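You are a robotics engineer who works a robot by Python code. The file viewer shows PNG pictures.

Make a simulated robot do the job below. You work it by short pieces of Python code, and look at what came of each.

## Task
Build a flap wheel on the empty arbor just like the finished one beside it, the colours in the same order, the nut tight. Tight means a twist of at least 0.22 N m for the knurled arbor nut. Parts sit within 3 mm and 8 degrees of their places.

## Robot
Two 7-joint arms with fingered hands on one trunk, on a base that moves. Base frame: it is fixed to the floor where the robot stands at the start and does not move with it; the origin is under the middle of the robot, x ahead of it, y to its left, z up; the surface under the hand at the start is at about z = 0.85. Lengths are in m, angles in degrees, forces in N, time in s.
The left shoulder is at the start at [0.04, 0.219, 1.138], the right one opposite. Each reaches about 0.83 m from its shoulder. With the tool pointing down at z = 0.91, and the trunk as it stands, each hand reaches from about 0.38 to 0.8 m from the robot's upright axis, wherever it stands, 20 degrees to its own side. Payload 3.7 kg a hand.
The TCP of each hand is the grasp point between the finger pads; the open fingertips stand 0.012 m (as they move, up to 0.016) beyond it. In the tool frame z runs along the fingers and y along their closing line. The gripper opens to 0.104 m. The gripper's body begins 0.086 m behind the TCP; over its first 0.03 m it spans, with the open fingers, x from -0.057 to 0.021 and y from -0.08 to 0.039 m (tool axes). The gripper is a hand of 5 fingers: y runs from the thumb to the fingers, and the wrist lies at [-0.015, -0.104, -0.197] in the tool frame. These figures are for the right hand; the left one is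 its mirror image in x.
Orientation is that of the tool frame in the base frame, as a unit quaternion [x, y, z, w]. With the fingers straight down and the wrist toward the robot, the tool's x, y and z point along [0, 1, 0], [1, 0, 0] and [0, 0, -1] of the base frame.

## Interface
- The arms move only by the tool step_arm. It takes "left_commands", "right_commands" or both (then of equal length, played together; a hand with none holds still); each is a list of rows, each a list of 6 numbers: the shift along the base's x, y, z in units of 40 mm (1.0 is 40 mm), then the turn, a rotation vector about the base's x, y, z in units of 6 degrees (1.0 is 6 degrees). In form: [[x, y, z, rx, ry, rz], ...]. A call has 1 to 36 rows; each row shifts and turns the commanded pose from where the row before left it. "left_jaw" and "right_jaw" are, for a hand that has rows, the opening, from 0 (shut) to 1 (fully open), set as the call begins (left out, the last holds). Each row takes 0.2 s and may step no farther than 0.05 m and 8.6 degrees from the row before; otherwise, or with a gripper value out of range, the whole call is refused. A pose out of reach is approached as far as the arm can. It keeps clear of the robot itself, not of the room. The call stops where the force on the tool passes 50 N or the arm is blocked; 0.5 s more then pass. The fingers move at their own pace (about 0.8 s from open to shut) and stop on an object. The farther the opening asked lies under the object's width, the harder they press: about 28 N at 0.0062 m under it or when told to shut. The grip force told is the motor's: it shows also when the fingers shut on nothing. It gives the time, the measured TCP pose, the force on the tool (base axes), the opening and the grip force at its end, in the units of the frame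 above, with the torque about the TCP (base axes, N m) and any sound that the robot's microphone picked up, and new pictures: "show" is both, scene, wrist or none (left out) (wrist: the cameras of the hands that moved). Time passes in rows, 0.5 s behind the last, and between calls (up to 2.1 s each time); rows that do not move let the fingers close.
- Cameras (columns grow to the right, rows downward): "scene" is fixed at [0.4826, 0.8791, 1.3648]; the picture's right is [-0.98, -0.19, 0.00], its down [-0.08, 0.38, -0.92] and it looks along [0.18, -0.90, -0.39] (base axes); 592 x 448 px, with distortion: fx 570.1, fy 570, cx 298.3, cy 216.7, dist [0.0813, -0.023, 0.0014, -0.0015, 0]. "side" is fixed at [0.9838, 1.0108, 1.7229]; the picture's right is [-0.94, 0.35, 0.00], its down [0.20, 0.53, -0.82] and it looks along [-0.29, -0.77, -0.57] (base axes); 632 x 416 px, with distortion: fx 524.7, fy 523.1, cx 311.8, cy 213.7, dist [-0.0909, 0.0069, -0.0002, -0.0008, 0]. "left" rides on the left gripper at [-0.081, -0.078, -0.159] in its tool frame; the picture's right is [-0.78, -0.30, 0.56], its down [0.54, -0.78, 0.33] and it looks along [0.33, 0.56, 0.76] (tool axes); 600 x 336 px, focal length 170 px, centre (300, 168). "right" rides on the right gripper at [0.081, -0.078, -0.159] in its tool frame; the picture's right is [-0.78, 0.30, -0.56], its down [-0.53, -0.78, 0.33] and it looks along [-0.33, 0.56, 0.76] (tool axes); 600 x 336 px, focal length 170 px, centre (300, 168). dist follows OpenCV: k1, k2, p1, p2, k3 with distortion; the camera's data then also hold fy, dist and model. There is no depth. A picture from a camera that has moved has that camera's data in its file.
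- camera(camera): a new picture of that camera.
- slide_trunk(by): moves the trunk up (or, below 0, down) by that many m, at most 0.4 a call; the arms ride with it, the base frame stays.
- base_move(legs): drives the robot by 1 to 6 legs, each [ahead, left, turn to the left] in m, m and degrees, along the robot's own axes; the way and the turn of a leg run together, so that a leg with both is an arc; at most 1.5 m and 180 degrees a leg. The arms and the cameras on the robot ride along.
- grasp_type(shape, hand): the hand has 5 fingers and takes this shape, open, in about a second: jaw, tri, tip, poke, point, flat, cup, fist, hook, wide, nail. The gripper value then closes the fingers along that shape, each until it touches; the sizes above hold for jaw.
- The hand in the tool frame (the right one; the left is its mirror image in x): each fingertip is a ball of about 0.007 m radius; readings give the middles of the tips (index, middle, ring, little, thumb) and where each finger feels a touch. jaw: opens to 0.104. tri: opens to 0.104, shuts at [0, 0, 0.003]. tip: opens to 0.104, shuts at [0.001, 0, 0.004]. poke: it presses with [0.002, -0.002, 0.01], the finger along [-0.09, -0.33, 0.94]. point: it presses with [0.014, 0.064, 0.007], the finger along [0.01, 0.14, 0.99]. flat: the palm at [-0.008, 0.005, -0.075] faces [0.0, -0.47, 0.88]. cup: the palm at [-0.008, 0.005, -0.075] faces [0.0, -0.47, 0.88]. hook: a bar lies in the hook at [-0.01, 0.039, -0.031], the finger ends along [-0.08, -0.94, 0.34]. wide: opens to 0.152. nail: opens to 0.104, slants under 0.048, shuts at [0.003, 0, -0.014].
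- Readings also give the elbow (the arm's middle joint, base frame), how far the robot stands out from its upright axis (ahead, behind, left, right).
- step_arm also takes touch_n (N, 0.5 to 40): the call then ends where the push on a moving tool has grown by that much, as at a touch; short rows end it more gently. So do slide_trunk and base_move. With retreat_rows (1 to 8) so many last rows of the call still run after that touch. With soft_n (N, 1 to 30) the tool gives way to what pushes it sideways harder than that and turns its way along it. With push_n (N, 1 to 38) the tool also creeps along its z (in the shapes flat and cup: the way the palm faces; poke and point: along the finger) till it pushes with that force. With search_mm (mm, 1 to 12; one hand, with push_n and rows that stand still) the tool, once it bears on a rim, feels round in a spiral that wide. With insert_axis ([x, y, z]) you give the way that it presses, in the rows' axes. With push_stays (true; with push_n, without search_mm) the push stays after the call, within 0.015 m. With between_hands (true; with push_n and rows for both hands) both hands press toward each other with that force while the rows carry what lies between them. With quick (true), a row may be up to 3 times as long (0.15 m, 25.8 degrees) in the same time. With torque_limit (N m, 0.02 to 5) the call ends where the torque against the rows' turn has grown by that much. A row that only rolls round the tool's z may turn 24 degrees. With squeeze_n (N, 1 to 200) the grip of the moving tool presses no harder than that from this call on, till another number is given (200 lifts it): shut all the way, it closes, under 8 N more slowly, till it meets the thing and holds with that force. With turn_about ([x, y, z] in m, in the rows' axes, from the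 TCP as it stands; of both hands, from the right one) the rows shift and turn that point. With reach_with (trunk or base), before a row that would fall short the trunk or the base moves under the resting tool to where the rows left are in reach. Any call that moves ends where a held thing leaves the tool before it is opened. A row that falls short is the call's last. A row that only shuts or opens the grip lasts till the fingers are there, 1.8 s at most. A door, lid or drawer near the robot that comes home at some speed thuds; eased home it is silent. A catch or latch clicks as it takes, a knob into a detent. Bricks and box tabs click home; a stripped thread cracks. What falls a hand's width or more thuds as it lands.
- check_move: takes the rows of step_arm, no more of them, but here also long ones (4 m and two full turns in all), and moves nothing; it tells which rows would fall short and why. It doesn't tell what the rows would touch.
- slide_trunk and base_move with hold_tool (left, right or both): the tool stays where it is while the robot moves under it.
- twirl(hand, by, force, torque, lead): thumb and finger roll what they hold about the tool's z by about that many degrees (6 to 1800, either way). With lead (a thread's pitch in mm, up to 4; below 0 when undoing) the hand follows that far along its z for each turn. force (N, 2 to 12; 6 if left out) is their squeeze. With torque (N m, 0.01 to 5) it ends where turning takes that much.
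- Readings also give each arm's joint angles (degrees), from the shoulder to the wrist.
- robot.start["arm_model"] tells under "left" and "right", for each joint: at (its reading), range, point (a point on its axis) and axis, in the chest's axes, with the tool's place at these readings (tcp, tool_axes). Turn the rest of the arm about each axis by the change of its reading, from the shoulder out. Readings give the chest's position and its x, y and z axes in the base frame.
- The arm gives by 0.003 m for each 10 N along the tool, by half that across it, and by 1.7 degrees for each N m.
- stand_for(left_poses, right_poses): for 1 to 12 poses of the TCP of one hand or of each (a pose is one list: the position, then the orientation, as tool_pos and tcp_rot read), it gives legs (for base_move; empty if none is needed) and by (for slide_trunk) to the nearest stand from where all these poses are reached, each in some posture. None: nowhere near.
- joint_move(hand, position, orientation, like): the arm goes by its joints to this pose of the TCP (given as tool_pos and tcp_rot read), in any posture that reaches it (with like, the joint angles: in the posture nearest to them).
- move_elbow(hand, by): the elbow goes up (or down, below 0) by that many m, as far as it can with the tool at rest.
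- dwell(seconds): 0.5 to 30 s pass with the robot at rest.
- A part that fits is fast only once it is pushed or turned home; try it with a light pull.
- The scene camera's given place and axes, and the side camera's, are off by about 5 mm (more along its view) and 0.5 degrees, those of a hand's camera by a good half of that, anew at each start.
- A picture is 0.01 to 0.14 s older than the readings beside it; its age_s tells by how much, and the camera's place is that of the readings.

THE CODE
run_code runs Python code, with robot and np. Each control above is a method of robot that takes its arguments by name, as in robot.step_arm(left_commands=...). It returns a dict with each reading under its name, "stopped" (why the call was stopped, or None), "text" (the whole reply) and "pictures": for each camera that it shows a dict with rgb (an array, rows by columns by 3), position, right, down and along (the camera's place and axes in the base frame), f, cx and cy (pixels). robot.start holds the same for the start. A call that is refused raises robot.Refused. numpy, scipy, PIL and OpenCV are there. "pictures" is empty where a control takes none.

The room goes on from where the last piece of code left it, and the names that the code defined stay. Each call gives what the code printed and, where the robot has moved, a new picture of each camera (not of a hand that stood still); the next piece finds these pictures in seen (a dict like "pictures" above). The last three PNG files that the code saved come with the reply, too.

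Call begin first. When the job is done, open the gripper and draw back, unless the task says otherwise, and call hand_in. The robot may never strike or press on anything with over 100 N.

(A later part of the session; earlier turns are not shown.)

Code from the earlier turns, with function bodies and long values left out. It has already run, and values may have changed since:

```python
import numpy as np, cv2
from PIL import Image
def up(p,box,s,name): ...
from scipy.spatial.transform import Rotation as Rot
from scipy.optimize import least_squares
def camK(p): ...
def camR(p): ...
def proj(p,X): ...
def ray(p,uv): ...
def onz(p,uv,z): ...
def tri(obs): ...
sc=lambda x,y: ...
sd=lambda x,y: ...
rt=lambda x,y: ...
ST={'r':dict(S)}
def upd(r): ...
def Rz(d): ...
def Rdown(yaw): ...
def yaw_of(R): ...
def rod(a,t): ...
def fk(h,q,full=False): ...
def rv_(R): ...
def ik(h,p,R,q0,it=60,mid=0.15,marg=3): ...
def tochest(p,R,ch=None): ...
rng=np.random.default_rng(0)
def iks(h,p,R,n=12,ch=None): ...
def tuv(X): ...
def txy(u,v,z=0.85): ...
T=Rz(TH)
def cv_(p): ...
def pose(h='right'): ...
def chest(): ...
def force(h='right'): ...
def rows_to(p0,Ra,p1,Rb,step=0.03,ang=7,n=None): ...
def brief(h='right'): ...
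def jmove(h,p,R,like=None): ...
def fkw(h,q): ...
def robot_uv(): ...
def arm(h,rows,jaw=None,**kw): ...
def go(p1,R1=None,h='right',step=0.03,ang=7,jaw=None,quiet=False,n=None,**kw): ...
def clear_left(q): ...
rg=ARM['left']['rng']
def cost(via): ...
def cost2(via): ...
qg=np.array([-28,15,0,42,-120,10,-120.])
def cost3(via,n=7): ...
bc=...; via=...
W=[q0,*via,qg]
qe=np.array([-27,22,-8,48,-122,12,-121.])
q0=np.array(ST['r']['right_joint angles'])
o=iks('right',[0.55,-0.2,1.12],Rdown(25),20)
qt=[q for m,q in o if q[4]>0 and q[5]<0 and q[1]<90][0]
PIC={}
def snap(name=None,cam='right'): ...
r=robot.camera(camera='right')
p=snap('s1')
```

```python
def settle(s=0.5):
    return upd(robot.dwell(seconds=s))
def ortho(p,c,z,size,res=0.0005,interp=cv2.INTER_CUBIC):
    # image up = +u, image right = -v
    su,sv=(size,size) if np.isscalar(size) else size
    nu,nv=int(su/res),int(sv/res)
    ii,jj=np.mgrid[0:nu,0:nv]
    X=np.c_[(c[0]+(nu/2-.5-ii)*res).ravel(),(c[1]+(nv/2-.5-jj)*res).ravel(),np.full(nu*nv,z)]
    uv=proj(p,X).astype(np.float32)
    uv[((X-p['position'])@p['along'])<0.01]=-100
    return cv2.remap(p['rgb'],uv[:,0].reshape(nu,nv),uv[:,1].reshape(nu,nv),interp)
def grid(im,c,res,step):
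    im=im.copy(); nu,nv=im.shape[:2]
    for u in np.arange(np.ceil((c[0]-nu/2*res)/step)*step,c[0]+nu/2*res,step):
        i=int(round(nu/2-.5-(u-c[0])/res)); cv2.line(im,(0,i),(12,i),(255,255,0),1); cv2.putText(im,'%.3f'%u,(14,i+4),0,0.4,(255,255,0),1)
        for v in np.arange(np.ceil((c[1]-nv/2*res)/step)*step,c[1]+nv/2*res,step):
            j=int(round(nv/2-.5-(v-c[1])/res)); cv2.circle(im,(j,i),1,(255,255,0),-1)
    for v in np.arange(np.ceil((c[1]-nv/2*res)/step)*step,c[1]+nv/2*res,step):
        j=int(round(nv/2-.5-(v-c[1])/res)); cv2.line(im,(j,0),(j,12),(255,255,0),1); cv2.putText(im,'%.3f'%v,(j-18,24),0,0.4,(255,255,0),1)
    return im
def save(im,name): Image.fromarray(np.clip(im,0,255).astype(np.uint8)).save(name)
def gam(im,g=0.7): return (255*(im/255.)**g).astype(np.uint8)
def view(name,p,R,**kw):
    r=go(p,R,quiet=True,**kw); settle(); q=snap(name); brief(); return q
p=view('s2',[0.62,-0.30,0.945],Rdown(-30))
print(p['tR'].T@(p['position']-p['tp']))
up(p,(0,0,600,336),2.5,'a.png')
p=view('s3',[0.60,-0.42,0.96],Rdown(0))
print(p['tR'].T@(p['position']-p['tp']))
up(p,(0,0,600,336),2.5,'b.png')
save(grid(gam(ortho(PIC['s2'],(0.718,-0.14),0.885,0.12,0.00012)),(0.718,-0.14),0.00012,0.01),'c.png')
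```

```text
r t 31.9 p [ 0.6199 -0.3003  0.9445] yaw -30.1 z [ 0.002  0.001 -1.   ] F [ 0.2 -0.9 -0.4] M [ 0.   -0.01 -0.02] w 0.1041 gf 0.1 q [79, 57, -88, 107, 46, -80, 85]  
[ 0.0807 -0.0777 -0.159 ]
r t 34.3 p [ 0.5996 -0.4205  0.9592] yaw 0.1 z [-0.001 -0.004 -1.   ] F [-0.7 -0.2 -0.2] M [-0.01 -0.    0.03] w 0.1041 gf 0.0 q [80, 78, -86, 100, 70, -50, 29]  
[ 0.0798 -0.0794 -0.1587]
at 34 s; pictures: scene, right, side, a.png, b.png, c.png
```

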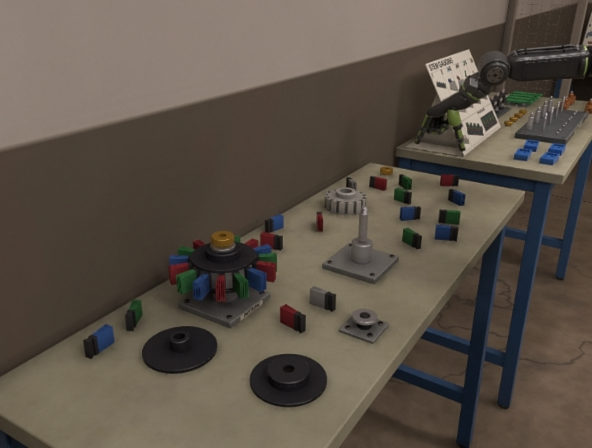

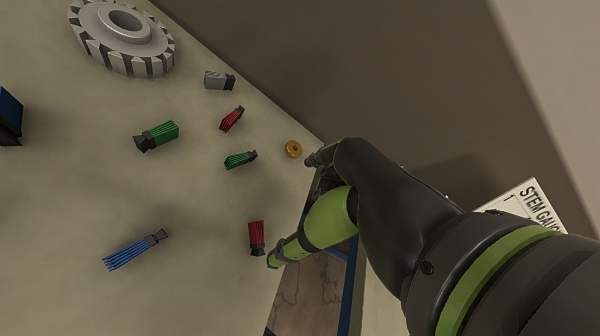

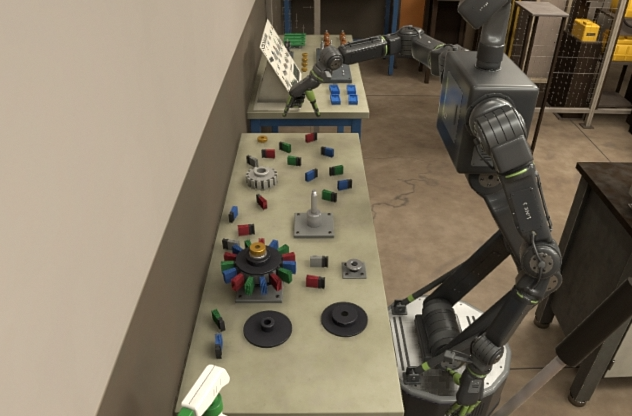

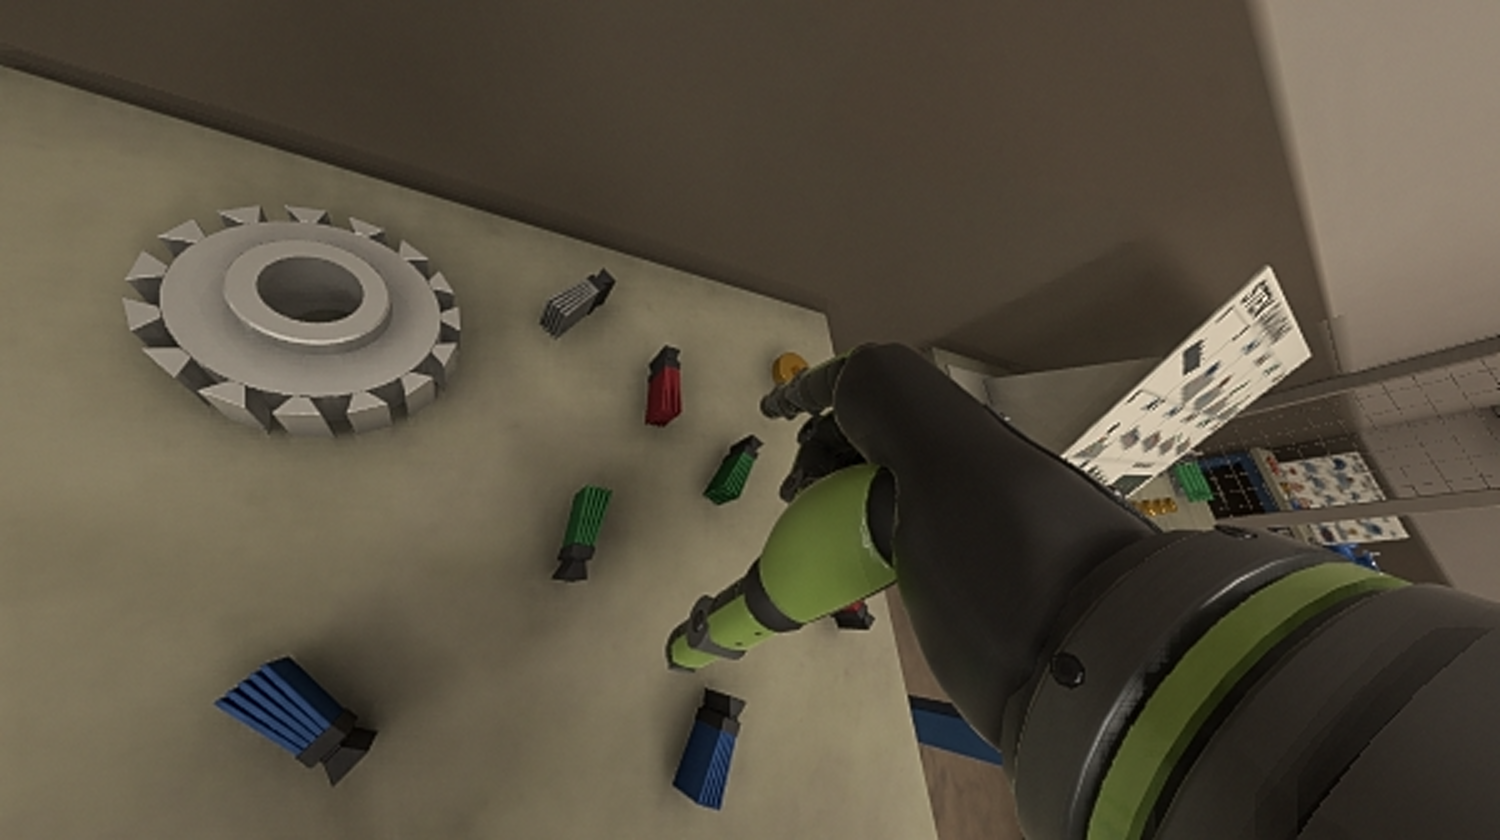

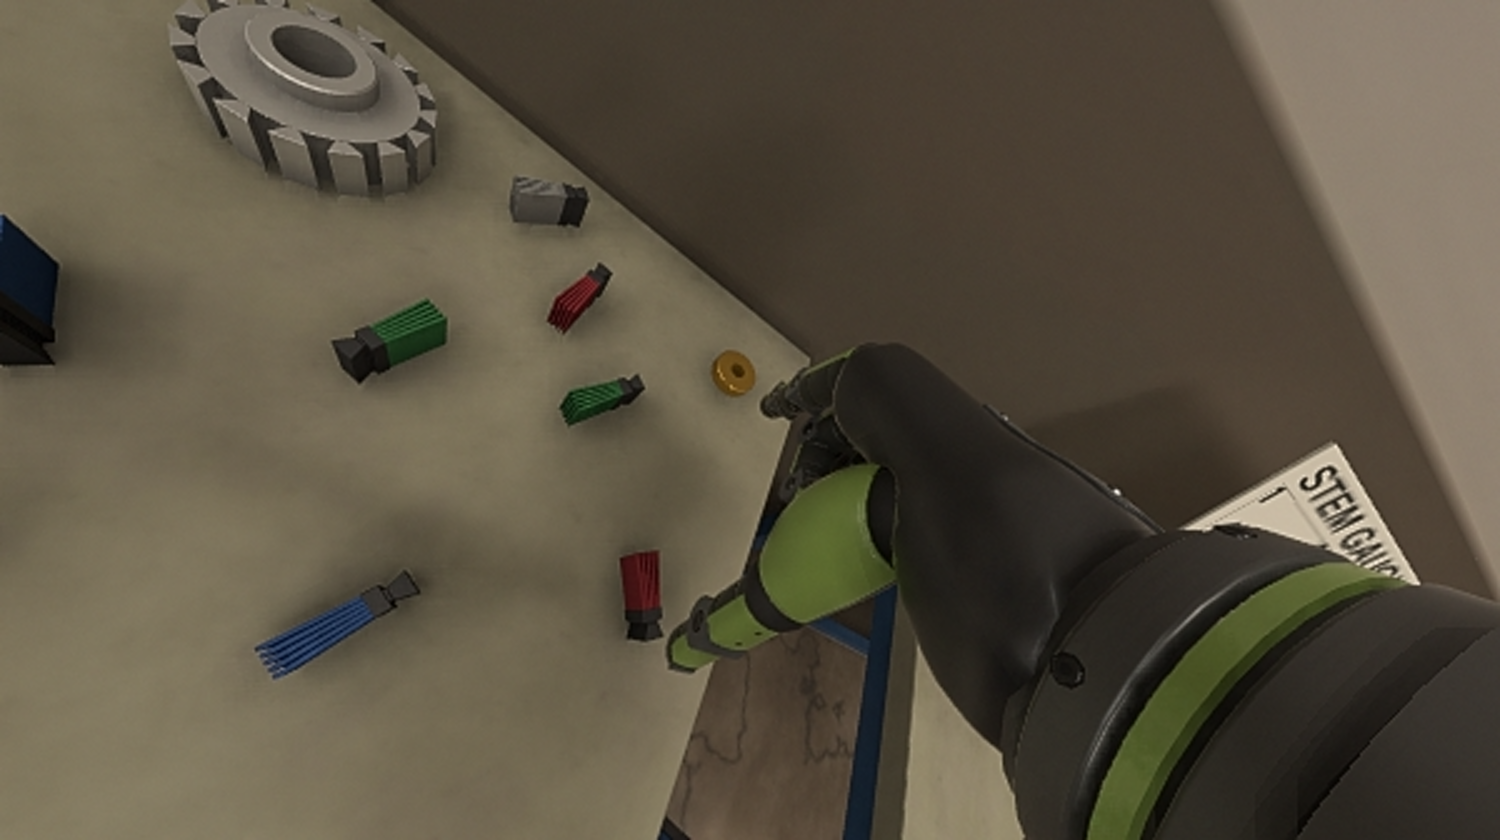

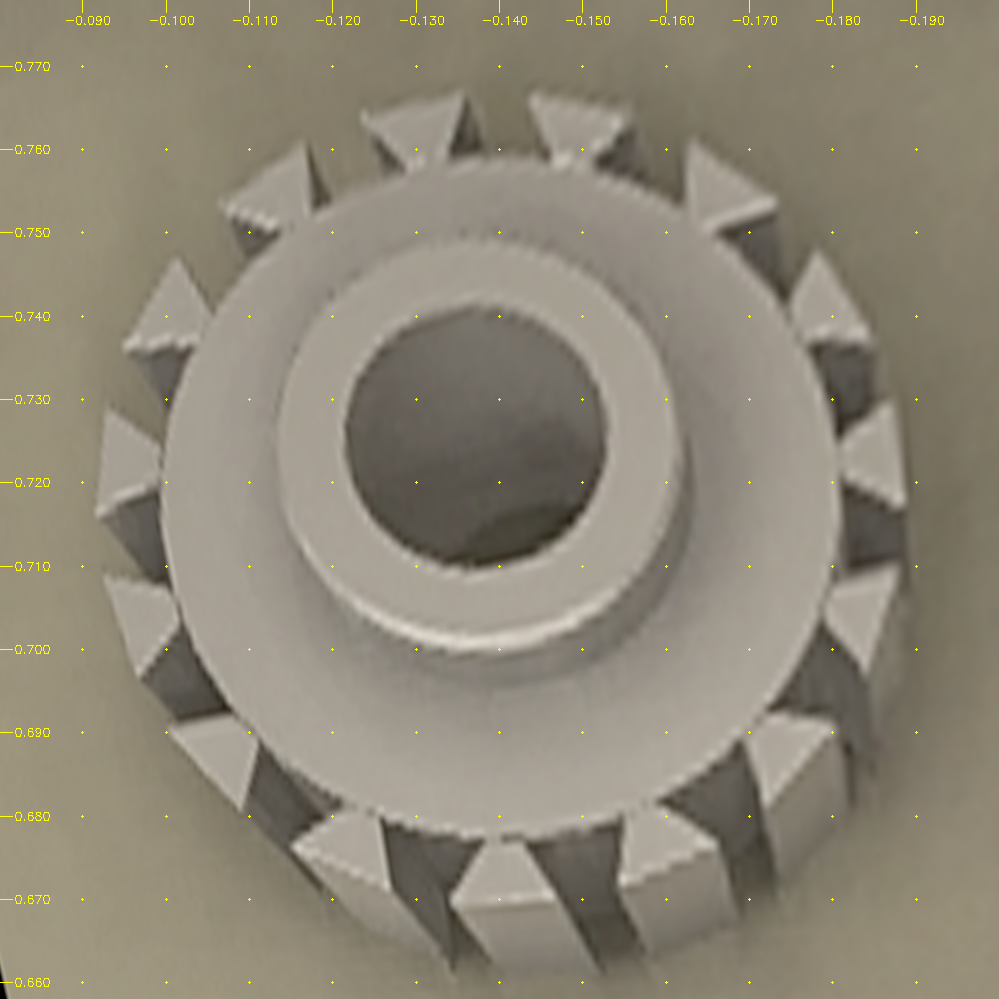

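```python
for i in range(4):
    r=settle(0.5); p=snap(); print(p['tp'],p['position'],p['tR'].T@(p['position']-p['tp']),(p['tR'].T@p['along']).round(4),r['right_tcp_rot'])
for i in range(4):
    r=arm('right',[[0]*6],show='wrist'); p=cv_(r['pictures']['right']); tp,tR=pose(); print(tp,p['position'],tR.T@(p['position']-tp),(tR.T@p['along']).round(4),r['right_tcp_rot'])
for i in range(4):
    r=arm('right',[[0,0,0.1*(-1)**i,0,0,0]]+[[0]*6]*2,show='wrist'); p=cv_(r['pictures']['right']); tp,tR=pose(); print(tp,p['position'],tR.T@(p['position']-tp),(tR.T@p['along']).round(4),r['right_tcp_rot'])
```

```text
[ 0.5995 -0.4205  0.959 ] [ 0.5202 -0.3401  1.1174] [ 0.0799 -0.0796 -0.1585] [-0.3344  0.5567  0.7605] [0.822, 0.57, -0.003, 0.0]
[ 0.5995 -0.4205  0.959 ] [ 0.5202 -0.3401  1.1174] [ 0.0804 -0.0793 -0.1584] [-0.337   0.5549  0.7605] [0.822, 0.57, -0.001, 0.0]
[ 0.5995 -0.4205  0.9591] [ 0.5202 -0.3402  1.1175] [ 0.0803 -0.0793 -0.1584] [-0.3369  0.555   0.7605] [0.822, 0.57, -0.001, 0.0]
[ 0.5995 -0.4205  0.9591] [ 0.5202 -0.3402  1.1175] [ 0.0803 -0.0793 -0.1584] [-0.337   0.5549  0.7605] [0.822, 0.57, -0.001, 0.0]
[ 0.5995 -0.4205  0.9591] [ 0.5202 -0.3402  1.1175] [ 0.0803 -0.0793 -0.1584] [-0.3369  0.555   0.7605] [0.822, 0.57, -0.001, 0.0]
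[ 0.5995 -0.4205  0.9591] [ 0.5202 -0.3402  1.1175] [ 0.0803 -0.0793 -0.1584] [-0.3369  0.555   0.7605] [0.822, 0.57, -0.001, 0.0]
[ 0.5995 -0.4205  0.9591] [ 0.5202 -0.3402  1.1175] [ 0.0803 -0.0793 -0.1584] [-0.3369  0.555   0.7605] [0.822, 0.57, -0.001, 0.0]
[ 0.5995 -0.4205  0.9591] [ 0.5202 -0.3402  1.1175] [ 0.0803 -0.0793 -0.1584] [-0.3369  0.555   0.7605] [0.822, 0.57, -0.001, 0.0]
[ 0.6005 -0.4209  0.9638] [ 0.5209 -0.3406  1.1221] [ 0.0804 -0.0795 -0.1583] [-0.3364  0.5556  0.7604] [0.822, 0.57, -0.001, 0.0]
[ 0.6007 -0.4199  0.9586] [ 0.5216 -0.3377  1.1168] [ 0.0821 -0.079  -0.1582] [-0.3339  0.5561  0.761 ] [0.822, 0.57, -0.001, 0.0]
[ 0.6006 -0.4199  0.9622] [ 0.5224 -0.3389  1.1205] [ 0.0811 -0.078  -0.1583] [-0.337   0.5549  0.7606] [0.821, 0.57, -0.001, 0.0]
[ 0.6013 -0.4197  0.9584] [ 0.5227 -0.338   1.1182] [ 0.0812 -0.0788 -0.1599] [-0.3324  0.5577  0.7606] [0.822, 0.569, -0.002, 0.0]
at 41 s; pictures: scene, side
```

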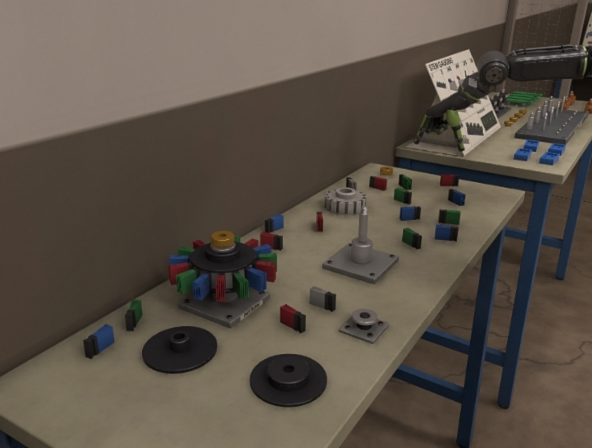

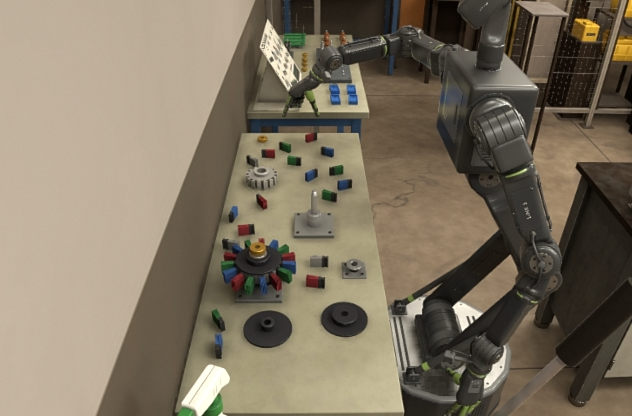

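```python
go([0.58,-0.36,1.0],Rdown(0),quiet=True)
p=view('s4',[0.60,-0.30,0.915],Rdown(0))
up(p,(0,0,600,336),2.5,'a.png')
go([0.55,-0.2,1.1],Rdown(20))
def base_to(u,v,hd=0.):
    cu,cv,ch=robot_uv(); d=Rz(-ch)@np.array([u-cu,v-cv,0])
    legs=[]
    if np.linalg.norm(d)>0.004: legs.append([float(d[0]),float(d[1]),0.])
    if abs(hd-ch)>0.8: legs.append([0.,0.,float(hd-ch)])
    if legs:
        r=upd(robot.base_move(legs=legs))
        print('base',robot_uv(),r['stopped'])
        return r
base_to(0.10,0.30); brief()
p=view('s5',[0.58,0.0,1.03],Rdown(20))
up(p,(0,0,600,336),2.5,'b.png')
```

```text
r t 43.6 p [ 0.5993 -0.2963  0.9155] yaw 0.1 z [ 0.006  0.001 -1.   ] F [-0.  -0.5  0.5] M [ 0.02 -0.    0.  ] w 0.1041 gf 0.2 q [75, 66, -89, 110, 49, -56, 57]  
r t 46.2 p [ 0.5468 -0.2012  1.1008] yaw 19.9 z [-0.006  0.001 -1.   ] F [-0.8  0.2 -0.8] M [-0.03 -0.01  0.02] w 0.1041 gf 0.1 q [98, 62, -80, 120, 79, -75, 41]  
base [ 0.1044  0.3012 -0.2   ] None
r t 48.9 p [0.5565 0.099  1.1   ] yaw 19.6 z [-0.003 -0.001 -1.   ] F [ 0.4  0.1 -0.3] M [-0.    0.01 -0.02] w 0.1041 gf 0.0 q [98, 62, -80, 120, 79, -75, 41]  
r t 51.5 p [0.5797 0.0006 1.0314] yaw 20.1 z [-0.005 -0.002 -1.   ] F [-0.1  0.5 -1.2] M [ 0.03  0.01 -0.01] w 0.1041 gf 0.0 q [87, 74, -82, 112, 79, -61, 21]
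at 51 s; pictures: scene, right, left, side, a.png, b.png
```

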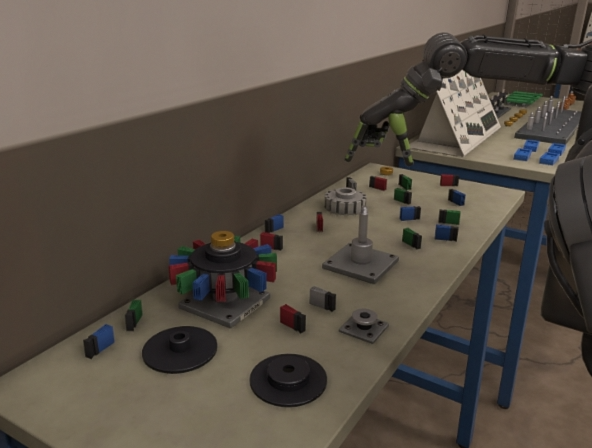

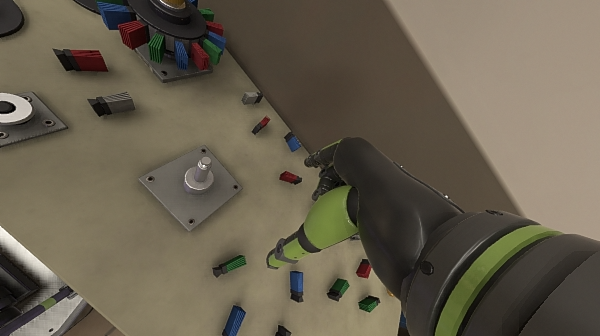

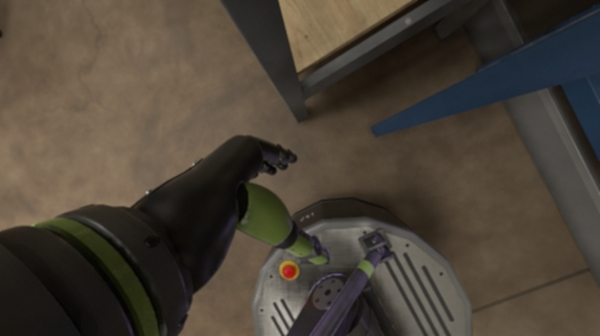

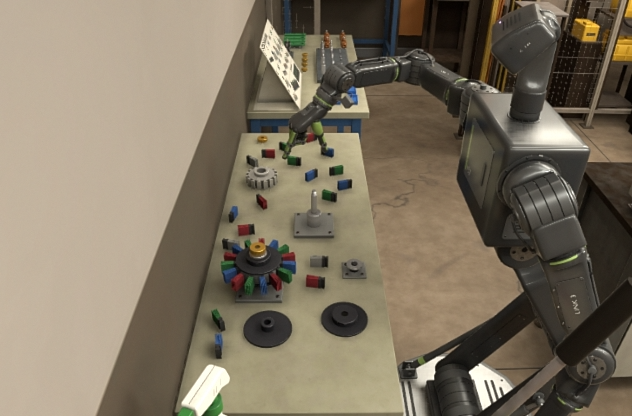

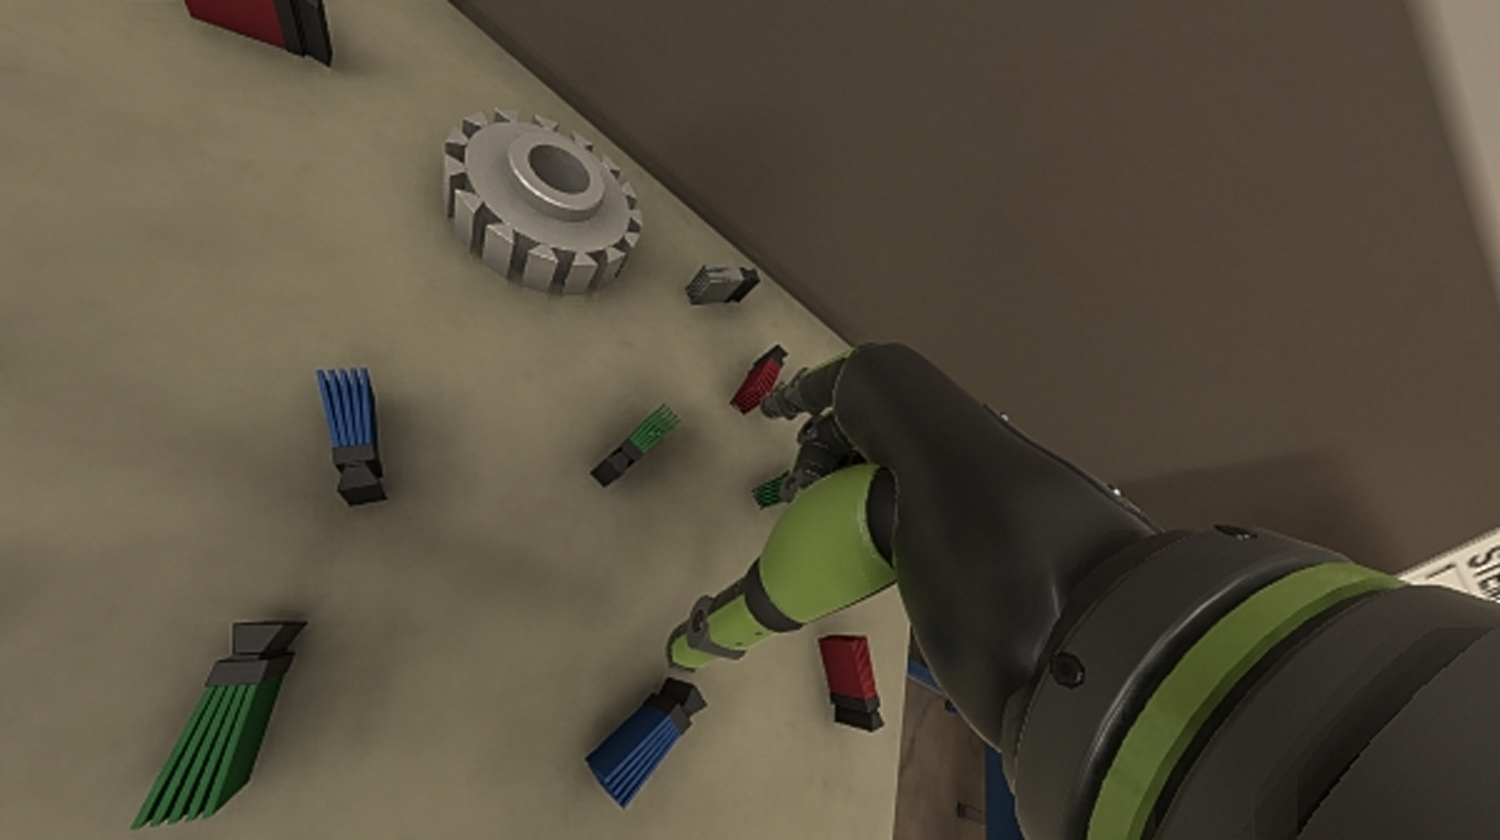

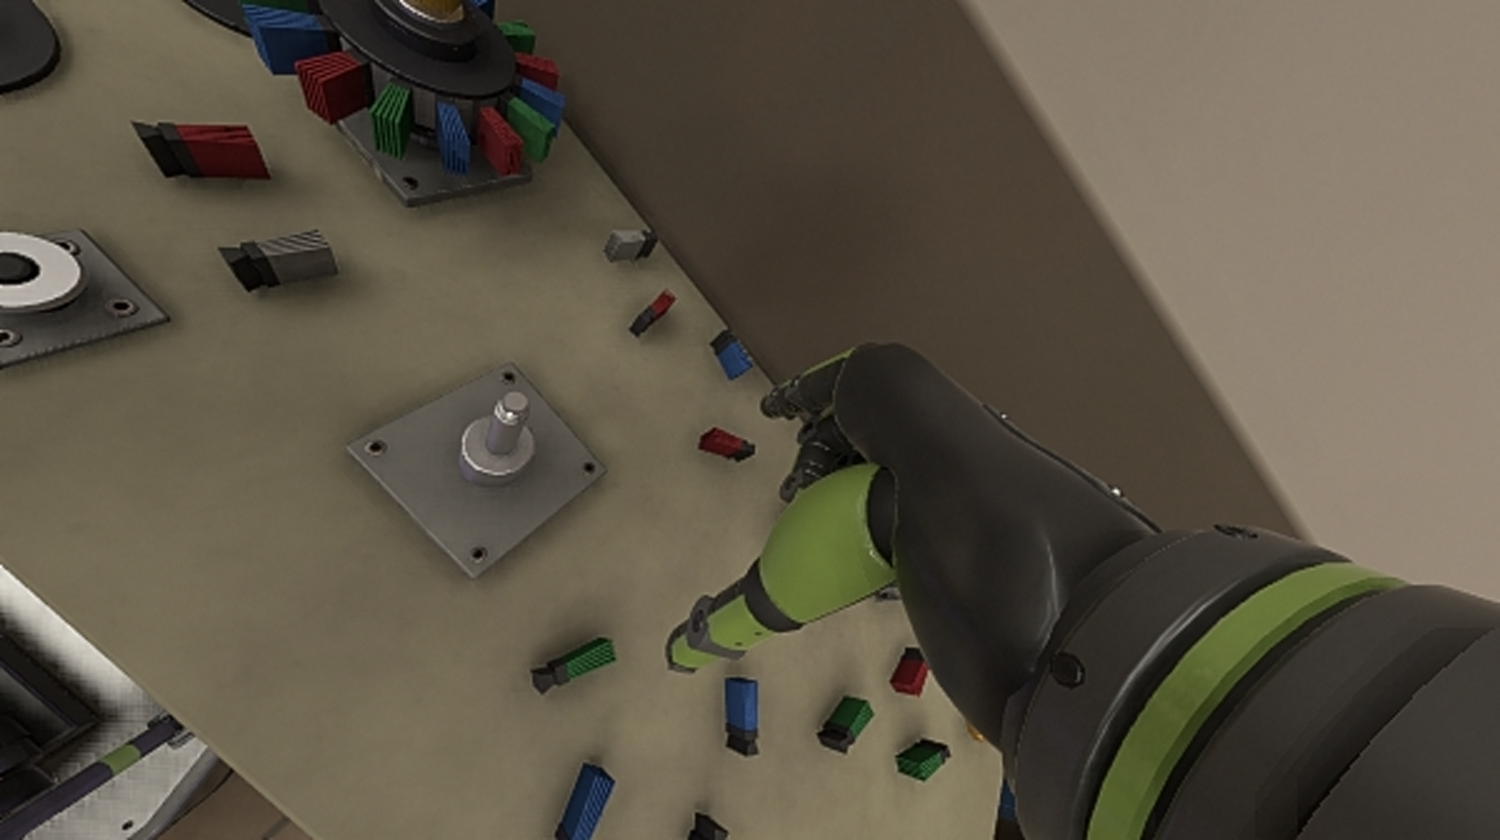

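```python
ARB=np.array([0.555,0.1016])
cal=[]
for i,(yaw,xo,yo,z) in enumerate([(20,0.03,0.0,1.02),(-10,0.09,-0.03,1.01),(-35,0.04,0.0,1.02),(-35,0.13,-0.04,1.0),(5,0.15,-0.06,0.99),(45,0.13,-0.03,1.0),(45,0.0,0.0,1.04),(75,0.03,0.02,1.03),(80,0.12,-0.02,1.03),(110,0.03,0.0,1.03),(115,0.1,0.0,1.06),(135,0.02,0.02,1.04),(60,0.05,0.0,1.12)]):
    R=Rdown(yaw); p=np.r_[ARB,z]-R[:,0]*xo-R[:,1]*yo
    pp,RR=pose(); c=robot.check_move(right_commands=rows_to(pp,RR,p,R))
    if 'short' in c['text']: print(i,c['text'][:200]); continue
    view('c%d'%i,p,R); cal.append('c%d'%i)
ims=[PIC[k]['rgb'][:, :400] for k in cal]
while len(ims)%4: ims.append(ims[0]*0)
save(np.vstack([np.hstack(ims[i:i+4]) for i in range(0,len(ims),4)]),'a.png')
```

```text
r t 53.5 p [0.5675 0.0713 1.0188] yaw 19.9 z [ 0.002  0.008 -1.   ] F [-0.6 -0.   0.5] M [-0.02 -0.03  0.03] w 0.1041 gf 0.1 q [87, 67, -84, 120, 69, -62, 38]  
r t 55.5 p [0.5679 0.0091 1.0109] yaw -10.0 z [ 0.001 -0.006 -1.   ] F [-0.1  0.1 -0.8] M [-0.01  0.01 -0.01] w 0.1041 gf 0.0 q [86, 70, -84, 122, 56, -76, 66]  
r t 57.2 p [0.5307 0.069  1.0203] yaw -34.7 z [ 0.002 -0.003 -1.   ] F [-0.1  0.5  0.5] M [-0.    0.01  0.  ] w 0.1041 gf 0.0 q [88, 54, -85, 129, 56, -105, 104]  
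r t 58.9 p [ 0.514  -0.028   1.0002] yaw -35.5 z [-0.002  0.006 -1.   ] F [ 0.4 -0.5  0.5] M [-0.02 -0.01  0.01] w 0.1041 gf 0.0 q [84, 74, -84, 132, 52, -93, 92]  
r t 61.6 p [ 0.6263 -0.0417  0.9884] yaw 5.3 z [ 0.002 -0.001 -1.   ] F [0.4 0.1 0. ] M [-0.01 -0.   -0.03] w 0.1041 gf 0.0 q [83, 70, -84, 103, 68, -58, 33]  
r t 63.8 p [0.6689 0.0306 0.9999] yaw 44.9 z [ 0.008 -0.002 -1.   ] F [ 0.7 -0.4 -0.8] M [-0.01 -0.04  0.01] w 0.1041 gf 0.1 q [84, 56, -81, 83, 98, -58, -22]  
r t 65.7 p [0.5557 0.1002 1.0415] yaw 44.9 z [-0.003 -0.005 -1.   ] F [-0.  -1.1 -0.9] M [-0.03 -0.    0.03] w 0.1041 gf 0.0 q [88, 65, -81, 116, 88, -60, 6]  
r t 67.5 p [0.5788 0.0738 1.0296] yaw 75.3 z [-0.006  0.002 -1.   ] F [ 1.5 -0.5 -0.3] M [0.04 0.04 0.  ] w 0.1041 gf 0.1 q [84, 59, -78, 95, 113, -70, -43]  
r t 69.8 p [0.6743 0.1022 1.0298] yaw 79.6 z [ 0.002 -0.002 -1.   ] F [-0.3 -0.6 -0.1] M [ 0.01 -0.01 -0.01] w 0.1041 gf 0.1 q [86, 40, -78, 65, 114, -76, -57]  
r t 71.8 p [0.585  0.1123 1.0298] yaw 110.2 z [-0.003  0.001 -1.   ] F [ 0.4 -0.2  0.1] M [-0.01 -0.   -0.01] w 0.1041 gf 0.0 q [84, 44, -76, 78, 120, -89, -74]  
r t 73.5 p [0.6469 0.1427 1.0584] yaw 115.1 z [-0.002 -0.001 -1.   ] F [-0.3 -0.   0.3] M [-0.01 -0.04 -0.03] w 0.1041 gf 0.2 q [90, 27, -77, 52, 119, -99, -85]  
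r t 75.1 p [0.5824 0.1009 1.042 ] yaw 135.0 z [ 0.  0. -1.] F [-0.1  0.6  0. ] M [-0.02  0.    0.01] w 0.1041 gf 0.1 q [87, 37, -77, 68, 121, -106, -96]  
r t 78.5 p [0.5987 0.0766 1.1203] yaw 60.0 z [ 0.004 -0.002 -1.   ] F [-0.6  0.3  1.1] M [ 0.   -0.01  0.03] w 0.1041 gf 0.1 q [98, 58, -79, 94, 110, -73, -23]
at 79 s; pictures: scene, right, side, a.png
```

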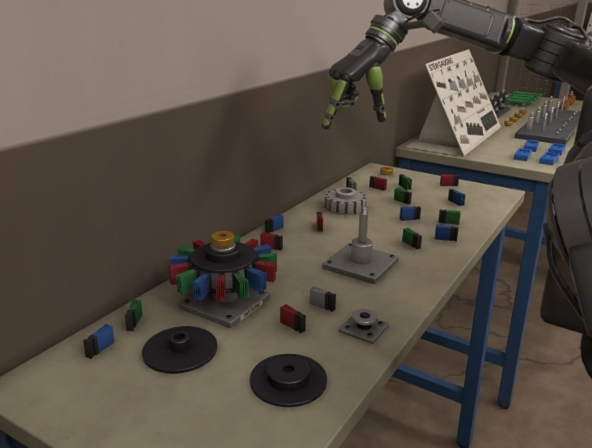

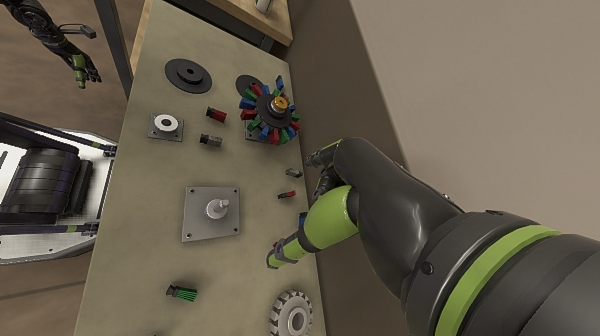

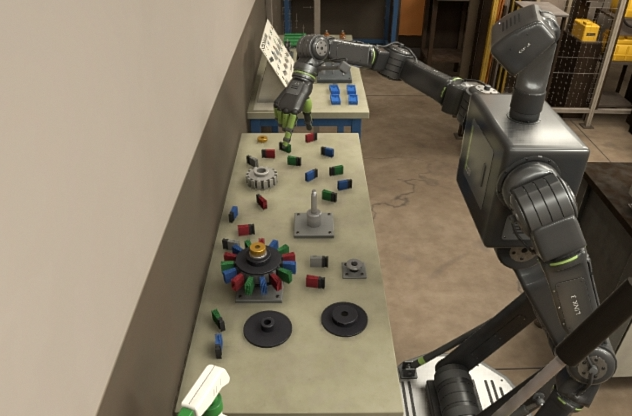

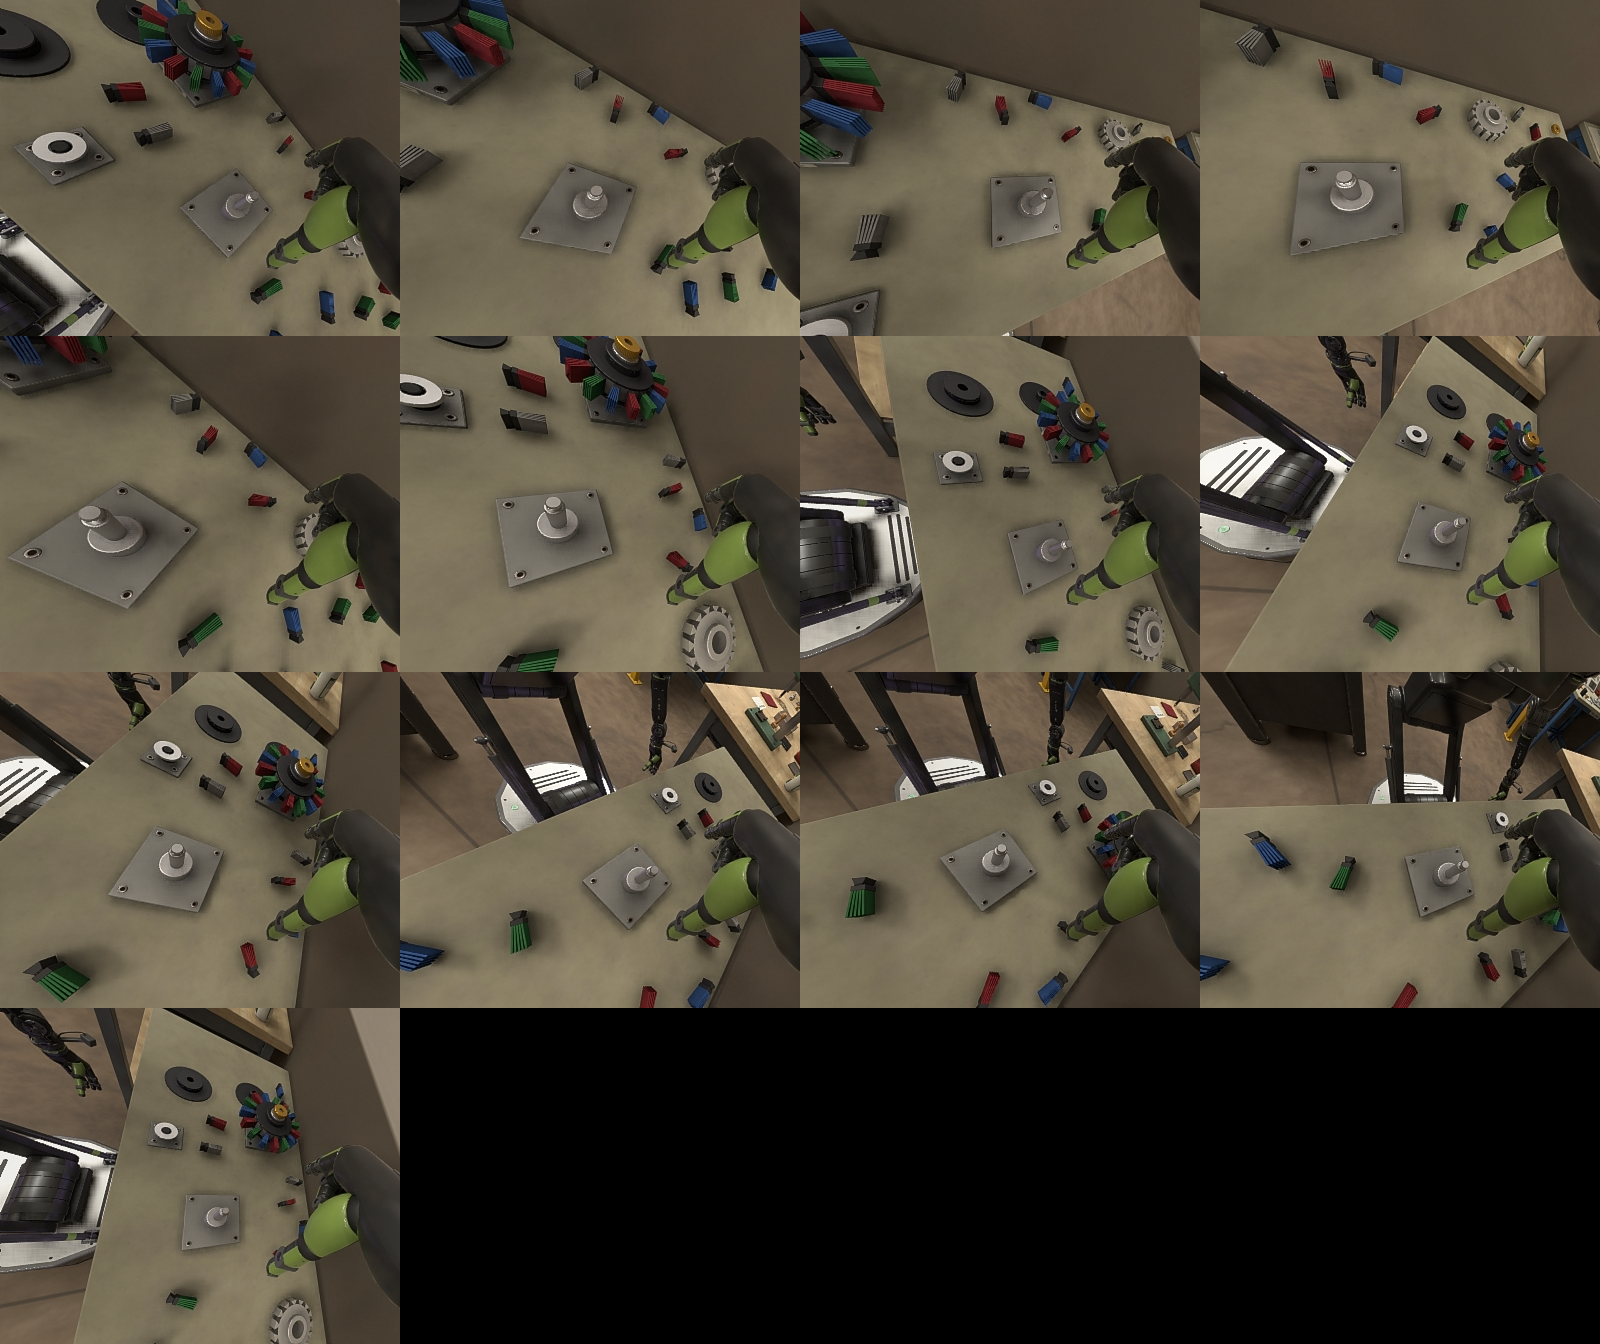

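```python
def oxy(c,res,shape,i,j): return np.array([c[0]+(shape[0]/2-.5-i)*res,c[1]+(shape[1]/2-.5-j)*res])
def darkspot(p,X,rad,search=0.006,res=0.0002):
    size=2*(search+2.2*rad)
    uv=proj(p,X)[0]
    if not(6<uv[0]<p['rgb'].shape[1]-6 and 6<uv[1]<p['rgb'].shape[0]-6): return None
    im=ortho(p,X,X[2],size,res).astype(float).mean(2)
    s=rad/res
    d=cv2.GaussianBlur(im,(0,0),s*1.3)-cv2.GaussianBlur(im,(0,0),s*0.65)
    n=im.shape[0]; m=int(2.2*s); dd=d[m:-m,m:-m]; i,j=np.unravel_index(dd.argmax(),dd.shape); i+=m;j+=m
    a=0.5*(d[i-1,j]-d[i+1,j])/(d[i-1,j]-2*d[i,j]+d[i+1,j]); b=0.5*(d[i,j-1]-d[i,j+1])/(d[i,j-1]-2*d[i,j]+d[i,j+1])
    xy=oxy(X,res,im.shape,i+a,j+b)
    return proj(p,np.r_[xy,X[2]])[0],d[i,j],xy
F0=[T.T@np.array(x) for x in([0.5301,-0.045,0.866],[0.4988,-0.1269,0.866],[0.6125,-0.0761,0.866],[0.5815,-0.1582,0.866],[0.5298,0.1107,0.879])]
rads=[0.0025]*4+[0.007]
obs=[]
for k in ['s5']+cal:
    row=[]
    for j,X in enumerate(F0):
        o=darkspot(PIC[k],X,rads[j],0.008)
        if o is None: row.append(None); continue
        row.append((np.round((o[2]-X[:2])*1000,1).tolist(),int(o[1])))
        if o[1]>9: obs.append((k,j,o[0]))
    print(k,row)
```

```text
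s5 [([-2.8, 1.3], 31), ([-3.0, 2.0], 31), ([-3.5, 1.0], 30), ([-4.1, 1.6], 28), None]
c0 [([-3.0, 3.8], 32), ([-2.8, 4.4], 32), ([-3.6, 3.5], 28), ([-4.0, 3.3], 33), ([-2.5, 1.8], 52)]
c1 [([-0.1, 4.0], 34), ([0.0, 4.7], 33), ([-0.5, 3.6], 32), ([-1.0, 3.8], 27), None]
c2 [([-0.9, 5.7], 32), ([-0.7, 5.2], 26), ([-0.9, 5.0], 32), ([-1.4, 4.7], 36), None]
c3 [([-0.1, 5.0], 33), ([-0.0, 5.6], 30), ([-0.6, 4.6], 34), ([-0.8, 5.1], 35), None]
c4 [([-1.6, 2.4], 34), ([-1.8, 3.0], 37), ([-1.8, 2.3], 32), ([-2.5, 2.6], 31), None]
c5 [([-2.5, 1.4], 35), ([-2.7, 2.2], 40), ([-3.4, 1.1], 35), ([-3.8, 2.0], 35), ([0.1, -1.6], 35)]
c6 [([-2.8, 1.9], 34), ([-2.8, 2.0], 34), ([-3.3, 1.1], 31), ([-3.7, 1.5], 31), ([-2.6, 0.1], 52)]
c7 [([-1.9, -0.8], 36), ([-1.9, -0.0], 38), ([-1.9, -0.4], 30), ([-3.2, -0.2], 31), ([-1.8, -2.9], 60)]
c8 [([-1.4, -0.7], 36), ([-1.7, 0.1], 40), ([-2.4, -1.2], 34), ([-3.0, -0.4], 36), ([-0.2, -2.9], 62)]
c9 [([-1.2, -1.7], 38), ([-1.2, -0.9], 40), ([-2.0, -2.2], 34), ([-2.5, -1.5], 33), ([-0.7, -4.2], 65)]
c10 [([-0.7, -0.9], 34), ([-1.0, -0.7], 34), ([-0.9, -1.2], 35), ([-1.5, -0.8], 32), ([-0.8, -1.5], 58)]
c11 [([1.8, -3.1], 33), ([1.1, -1.7], 34), ([0.8, -2.9], 31), ([0.1, -2.2], 37), ([2.0, -4.8], 64)]
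c12 [([-0.8, 1.0], 35), ([-0.9, 1.4], 38), ([-1.4, 0.7], 34), ([-2.0, 0.7], 32), ([-0.4, -0.3], 57)]
at 79 s; pictures: none, as the robot has not moved
```

```python
# nominal camera in tool frame, averaged from the readings
allk=[k for k in PIC if PIC[k]['cam']=='right']
CP=np.mean([PIC[k]['tR'].T@(PIC[k]['position']-PIC[k]['tp']) for k in allk],0)
CR=Rot.from_matrix([PIC[k]['tR'].T@camR(PIC[k]).T for k in allk]).mean().as_matrix()
print(CP,np.std([PIC[k]['tR'].T@(PIC[k]['position']-PIC[k]['tp']) for k in allk],0),CR.T)
print(np.std([Rot.from_matrix(CR.T@PIC[k]['tR'].T@camR(PIC[k]).T).as_rotvec(degrees=True) for k in allk],0))
def toolest(p):
    # fuse TCP reading and camera reading into one tool pose
    R2=camR(p).T@CR.T
    R=Rot.from_matrix([p['tR'],R2]).mean().as_matrix()
    return 0.5*(p['tp']+p['position']-R@CP),R
HE=np.zeros(6)
def fix(p,he=None,d=np.zeros(6)):
    he=HE if he is None else he
    t,R=toolest(p.get('raw',p))
    R=Rot.from_rotvec(d[3:]).as_matrix()@R; t=t+d[:3]
    Rc=R@Rot.from_rotvec(he[3:6]).as_matrix()@CR
    q=dict(p); q['raw']=p.get('raw',p); q['position']=t+R@(CP+he[:3]); q['right'],q['down'],q['along']=Rc.T; q['tp'],q['tR']=t,R
    return q
keys=sorted({o[0] for o in obs})
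def unpack(x): return x[:6],x[6:21].reshape(5,3),x[21:].reshape(-1,6)
def resid(x):
    he,X,D=unpack(x); cams={k:fix(PIC[k],he,D[i]) for i,k in enumerate(keys)}
    r=[(proj(cams[k],X[j])[0]-uv)/(0.15 if j<4 else 0.4) for k,j,uv in obs]
    return np.r_[np.ravel(r),(D[:,:3]/0.0004).ravel(),(D[:,3:]/np.radians(0.07)).ravel(),he[:3]/0.003,he[3:]/np.radians(0.3)]
x0=np.r_[np.zeros(6),np.ravel(F0),np.zeros(6*len(keys))]
sol=least_squares(resid,x0,x_scale=1e-3,loss='soft_l1',f_scale=2)
he,X,D=unpack(sol.x); cov=np.linalg.inv(sol.jac.T@sol.jac); sg=np.sqrt(np.diag(cov))
print('he mm',he[:3]*1e3,'deg',np.degrees(he[3:]),'sd',sg[:3]*1e3,np.degrees(sg[3:6])); print(X,sg[6:21].reshape(5,3)*1e3)
print('rms',np.sqrt(np.mean(sol.fun[:2*len(obs)]**2)),D[:,:3].std(0)*1e3,np.degrees(D[:,3:].std(0)))
print(X[:4].mean(0),np.linalg.norm(X[0]-X[1]),np.linalg.norm(X[0]-X[2]))
```

```text
[ 0.0808 -0.0783 -0.1587] [0.0006 0.0008 0.0009] [[-0.7765  0.2959 -0.5563]
 [-0.5346 -0.7767  0.333 ]
 [-0.3336  0.556   0.7613]]
[0.0585 0.099  0.0867]
he mm [-2.5269  3.1389  0.081 ] deg [ 0.1864  0.0237 -0.1259] sd [0.6694 0.8087 2.9841] [0.1356 0.114  0.143 ]
[[0.5122 0.1472 0.8628]
 [0.5121 0.0593 0.8642]
 [0.6004 0.1468 0.8636]
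 [0.5998 0.059  0.8645]
 [0.4564 0.2947 0.8717]] [[0.2707 0.2819 3.122 ]
 [0.221  0.2162 3.1203]
 [0.2846 0.29   3.1288]
 [0.2354 0.2186 3.1297]
 [0.6628 1.0226 3.3426]]
rms 0.5683741491664879 [0.3015 0.2766 0.2069] [0.029  0.0297 0.0317]
[0.5561 0.1031 0.8638] 0.08792060322554218 0.08814394479276934
at 79 s; pictures: none, as the robot has not moved
```

```python
def Rt(yaw,ax=0,ay=0): return Rdown(yaw)@Rot.from_rotvec([ax,ay,0],degrees=True).as_matrix()
def reach(p,R,frm=None):
    pp,RR=frm or pose(); c=robot.check_move(right_commands=rows_to(pp,RR,p,R,step=0.04,ang=8)[:36])
    return 'short' not in c['text'],c['text']
def aim(X,R,dist,uv=(170,170)):
    # TCP position so that X is seen at pixel uv from dist
    d=np.array([(uv[0]-300)/170.1,(uv[1]-168)/170.1,1]); d/=np.linalg.norm(d)
    return np.array(X)-R@(CR@d*dist+CP+HE[:3])
HE=he.copy()
X0=np.r_[ARB,0.864]
for i,(yaw,ax,ay,dist,uv) in enumerate([(40,0,-25,0.33,(150,150)),(40,0,25,0.3,(230,150)),(30,-30,0,0.33,(200,200)),(30,22,0,0.3,(200,120)),(0,-25,-20,0.3,(120,200)),(70,-25,15,0.33,(220,200)),(10,-10,30,0.3,(240,100)),(80,10,-25,0.3,(110,150)),(30,0,0,0.5,(150,200))]):
    R=Rt(yaw,ax,ay); p=aim(X0,R,dist,uv)
    ok,tx=reach(p,R); print(i,p,ok)
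    if not ok or p[2]<1.01 or p[0]>0.72: continue
    view('t%d'%i,p,R); cal.append('t%d'%i)
```

```text
0 [0.607  0.0117 1.0679] True
r t 80.4 p [0.6057 0.0124 1.0674] yaw 39.6 z [ 0.27  -0.324 -0.907] F [-1.4  1.2  0.5] M [ 0.   -0.01 -0.01] w 0.1041 gf 0.0 q [96, 68, -86, 117, 68, -63, 6]  
1 [ 0.5844 -0.0383  0.9212] True
2 [ 0.5327 -0.0089  1.011 ] True
r t 82.7 p [ 0.5315 -0.0072  1.0098] yaw 30.4 z [ 0.435  0.252 -0.865] F [ 0.2 -0.2  0. ] M [-0.    0.01  0.04] w 0.1041 gf 0.0 q [77, 98, -94, 125, 92, -9, -11]  
3 [ 0.5972 -0.0439  0.977 ] True
4 [0.5397 0.0006 1.0494] True
r t 85.7 p [0.5426 0.0001 1.0509] yaw 4.5 z [ 0.414 -0.326 -0.85 ] F [0.2 0.1 0.5] M [ 0.01  0.01 -0.04] w 0.1041 gf 0.1 q [92, 76, -97, 144, 21, -81, 68]  
5 [0.6221 0.0047 0.9882] True
6 [ 0.4498 -0.0461  0.8346] True
7 [0.6918 0.1175 1.0425] True
r t 89.8 p [0.6905 0.1147 1.0429] yaw 77.9 z [ 0.39  -0.24  -0.889] F [ 0.5 -0.1 -0.3] M [0.02 0.02 0.01] w 0.1041 gf 0.1 q [102, 44, -100, 88, 98, -53, -46]  
8 [ 0.6579 -0.0369  1.1935] True
r t 93.3 p [ 0.659  -0.0322  1.1914] yaw 30.0 z [ 0.002 -0.001 -1.   ] F [-0.2  0.8  0.2] M [0.   0.   0.01] w 0.1041 gf 0.1 q [118, 56, -98, 75, 108, -73, -10]
at 93 s; pictures: scene, right, side
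```

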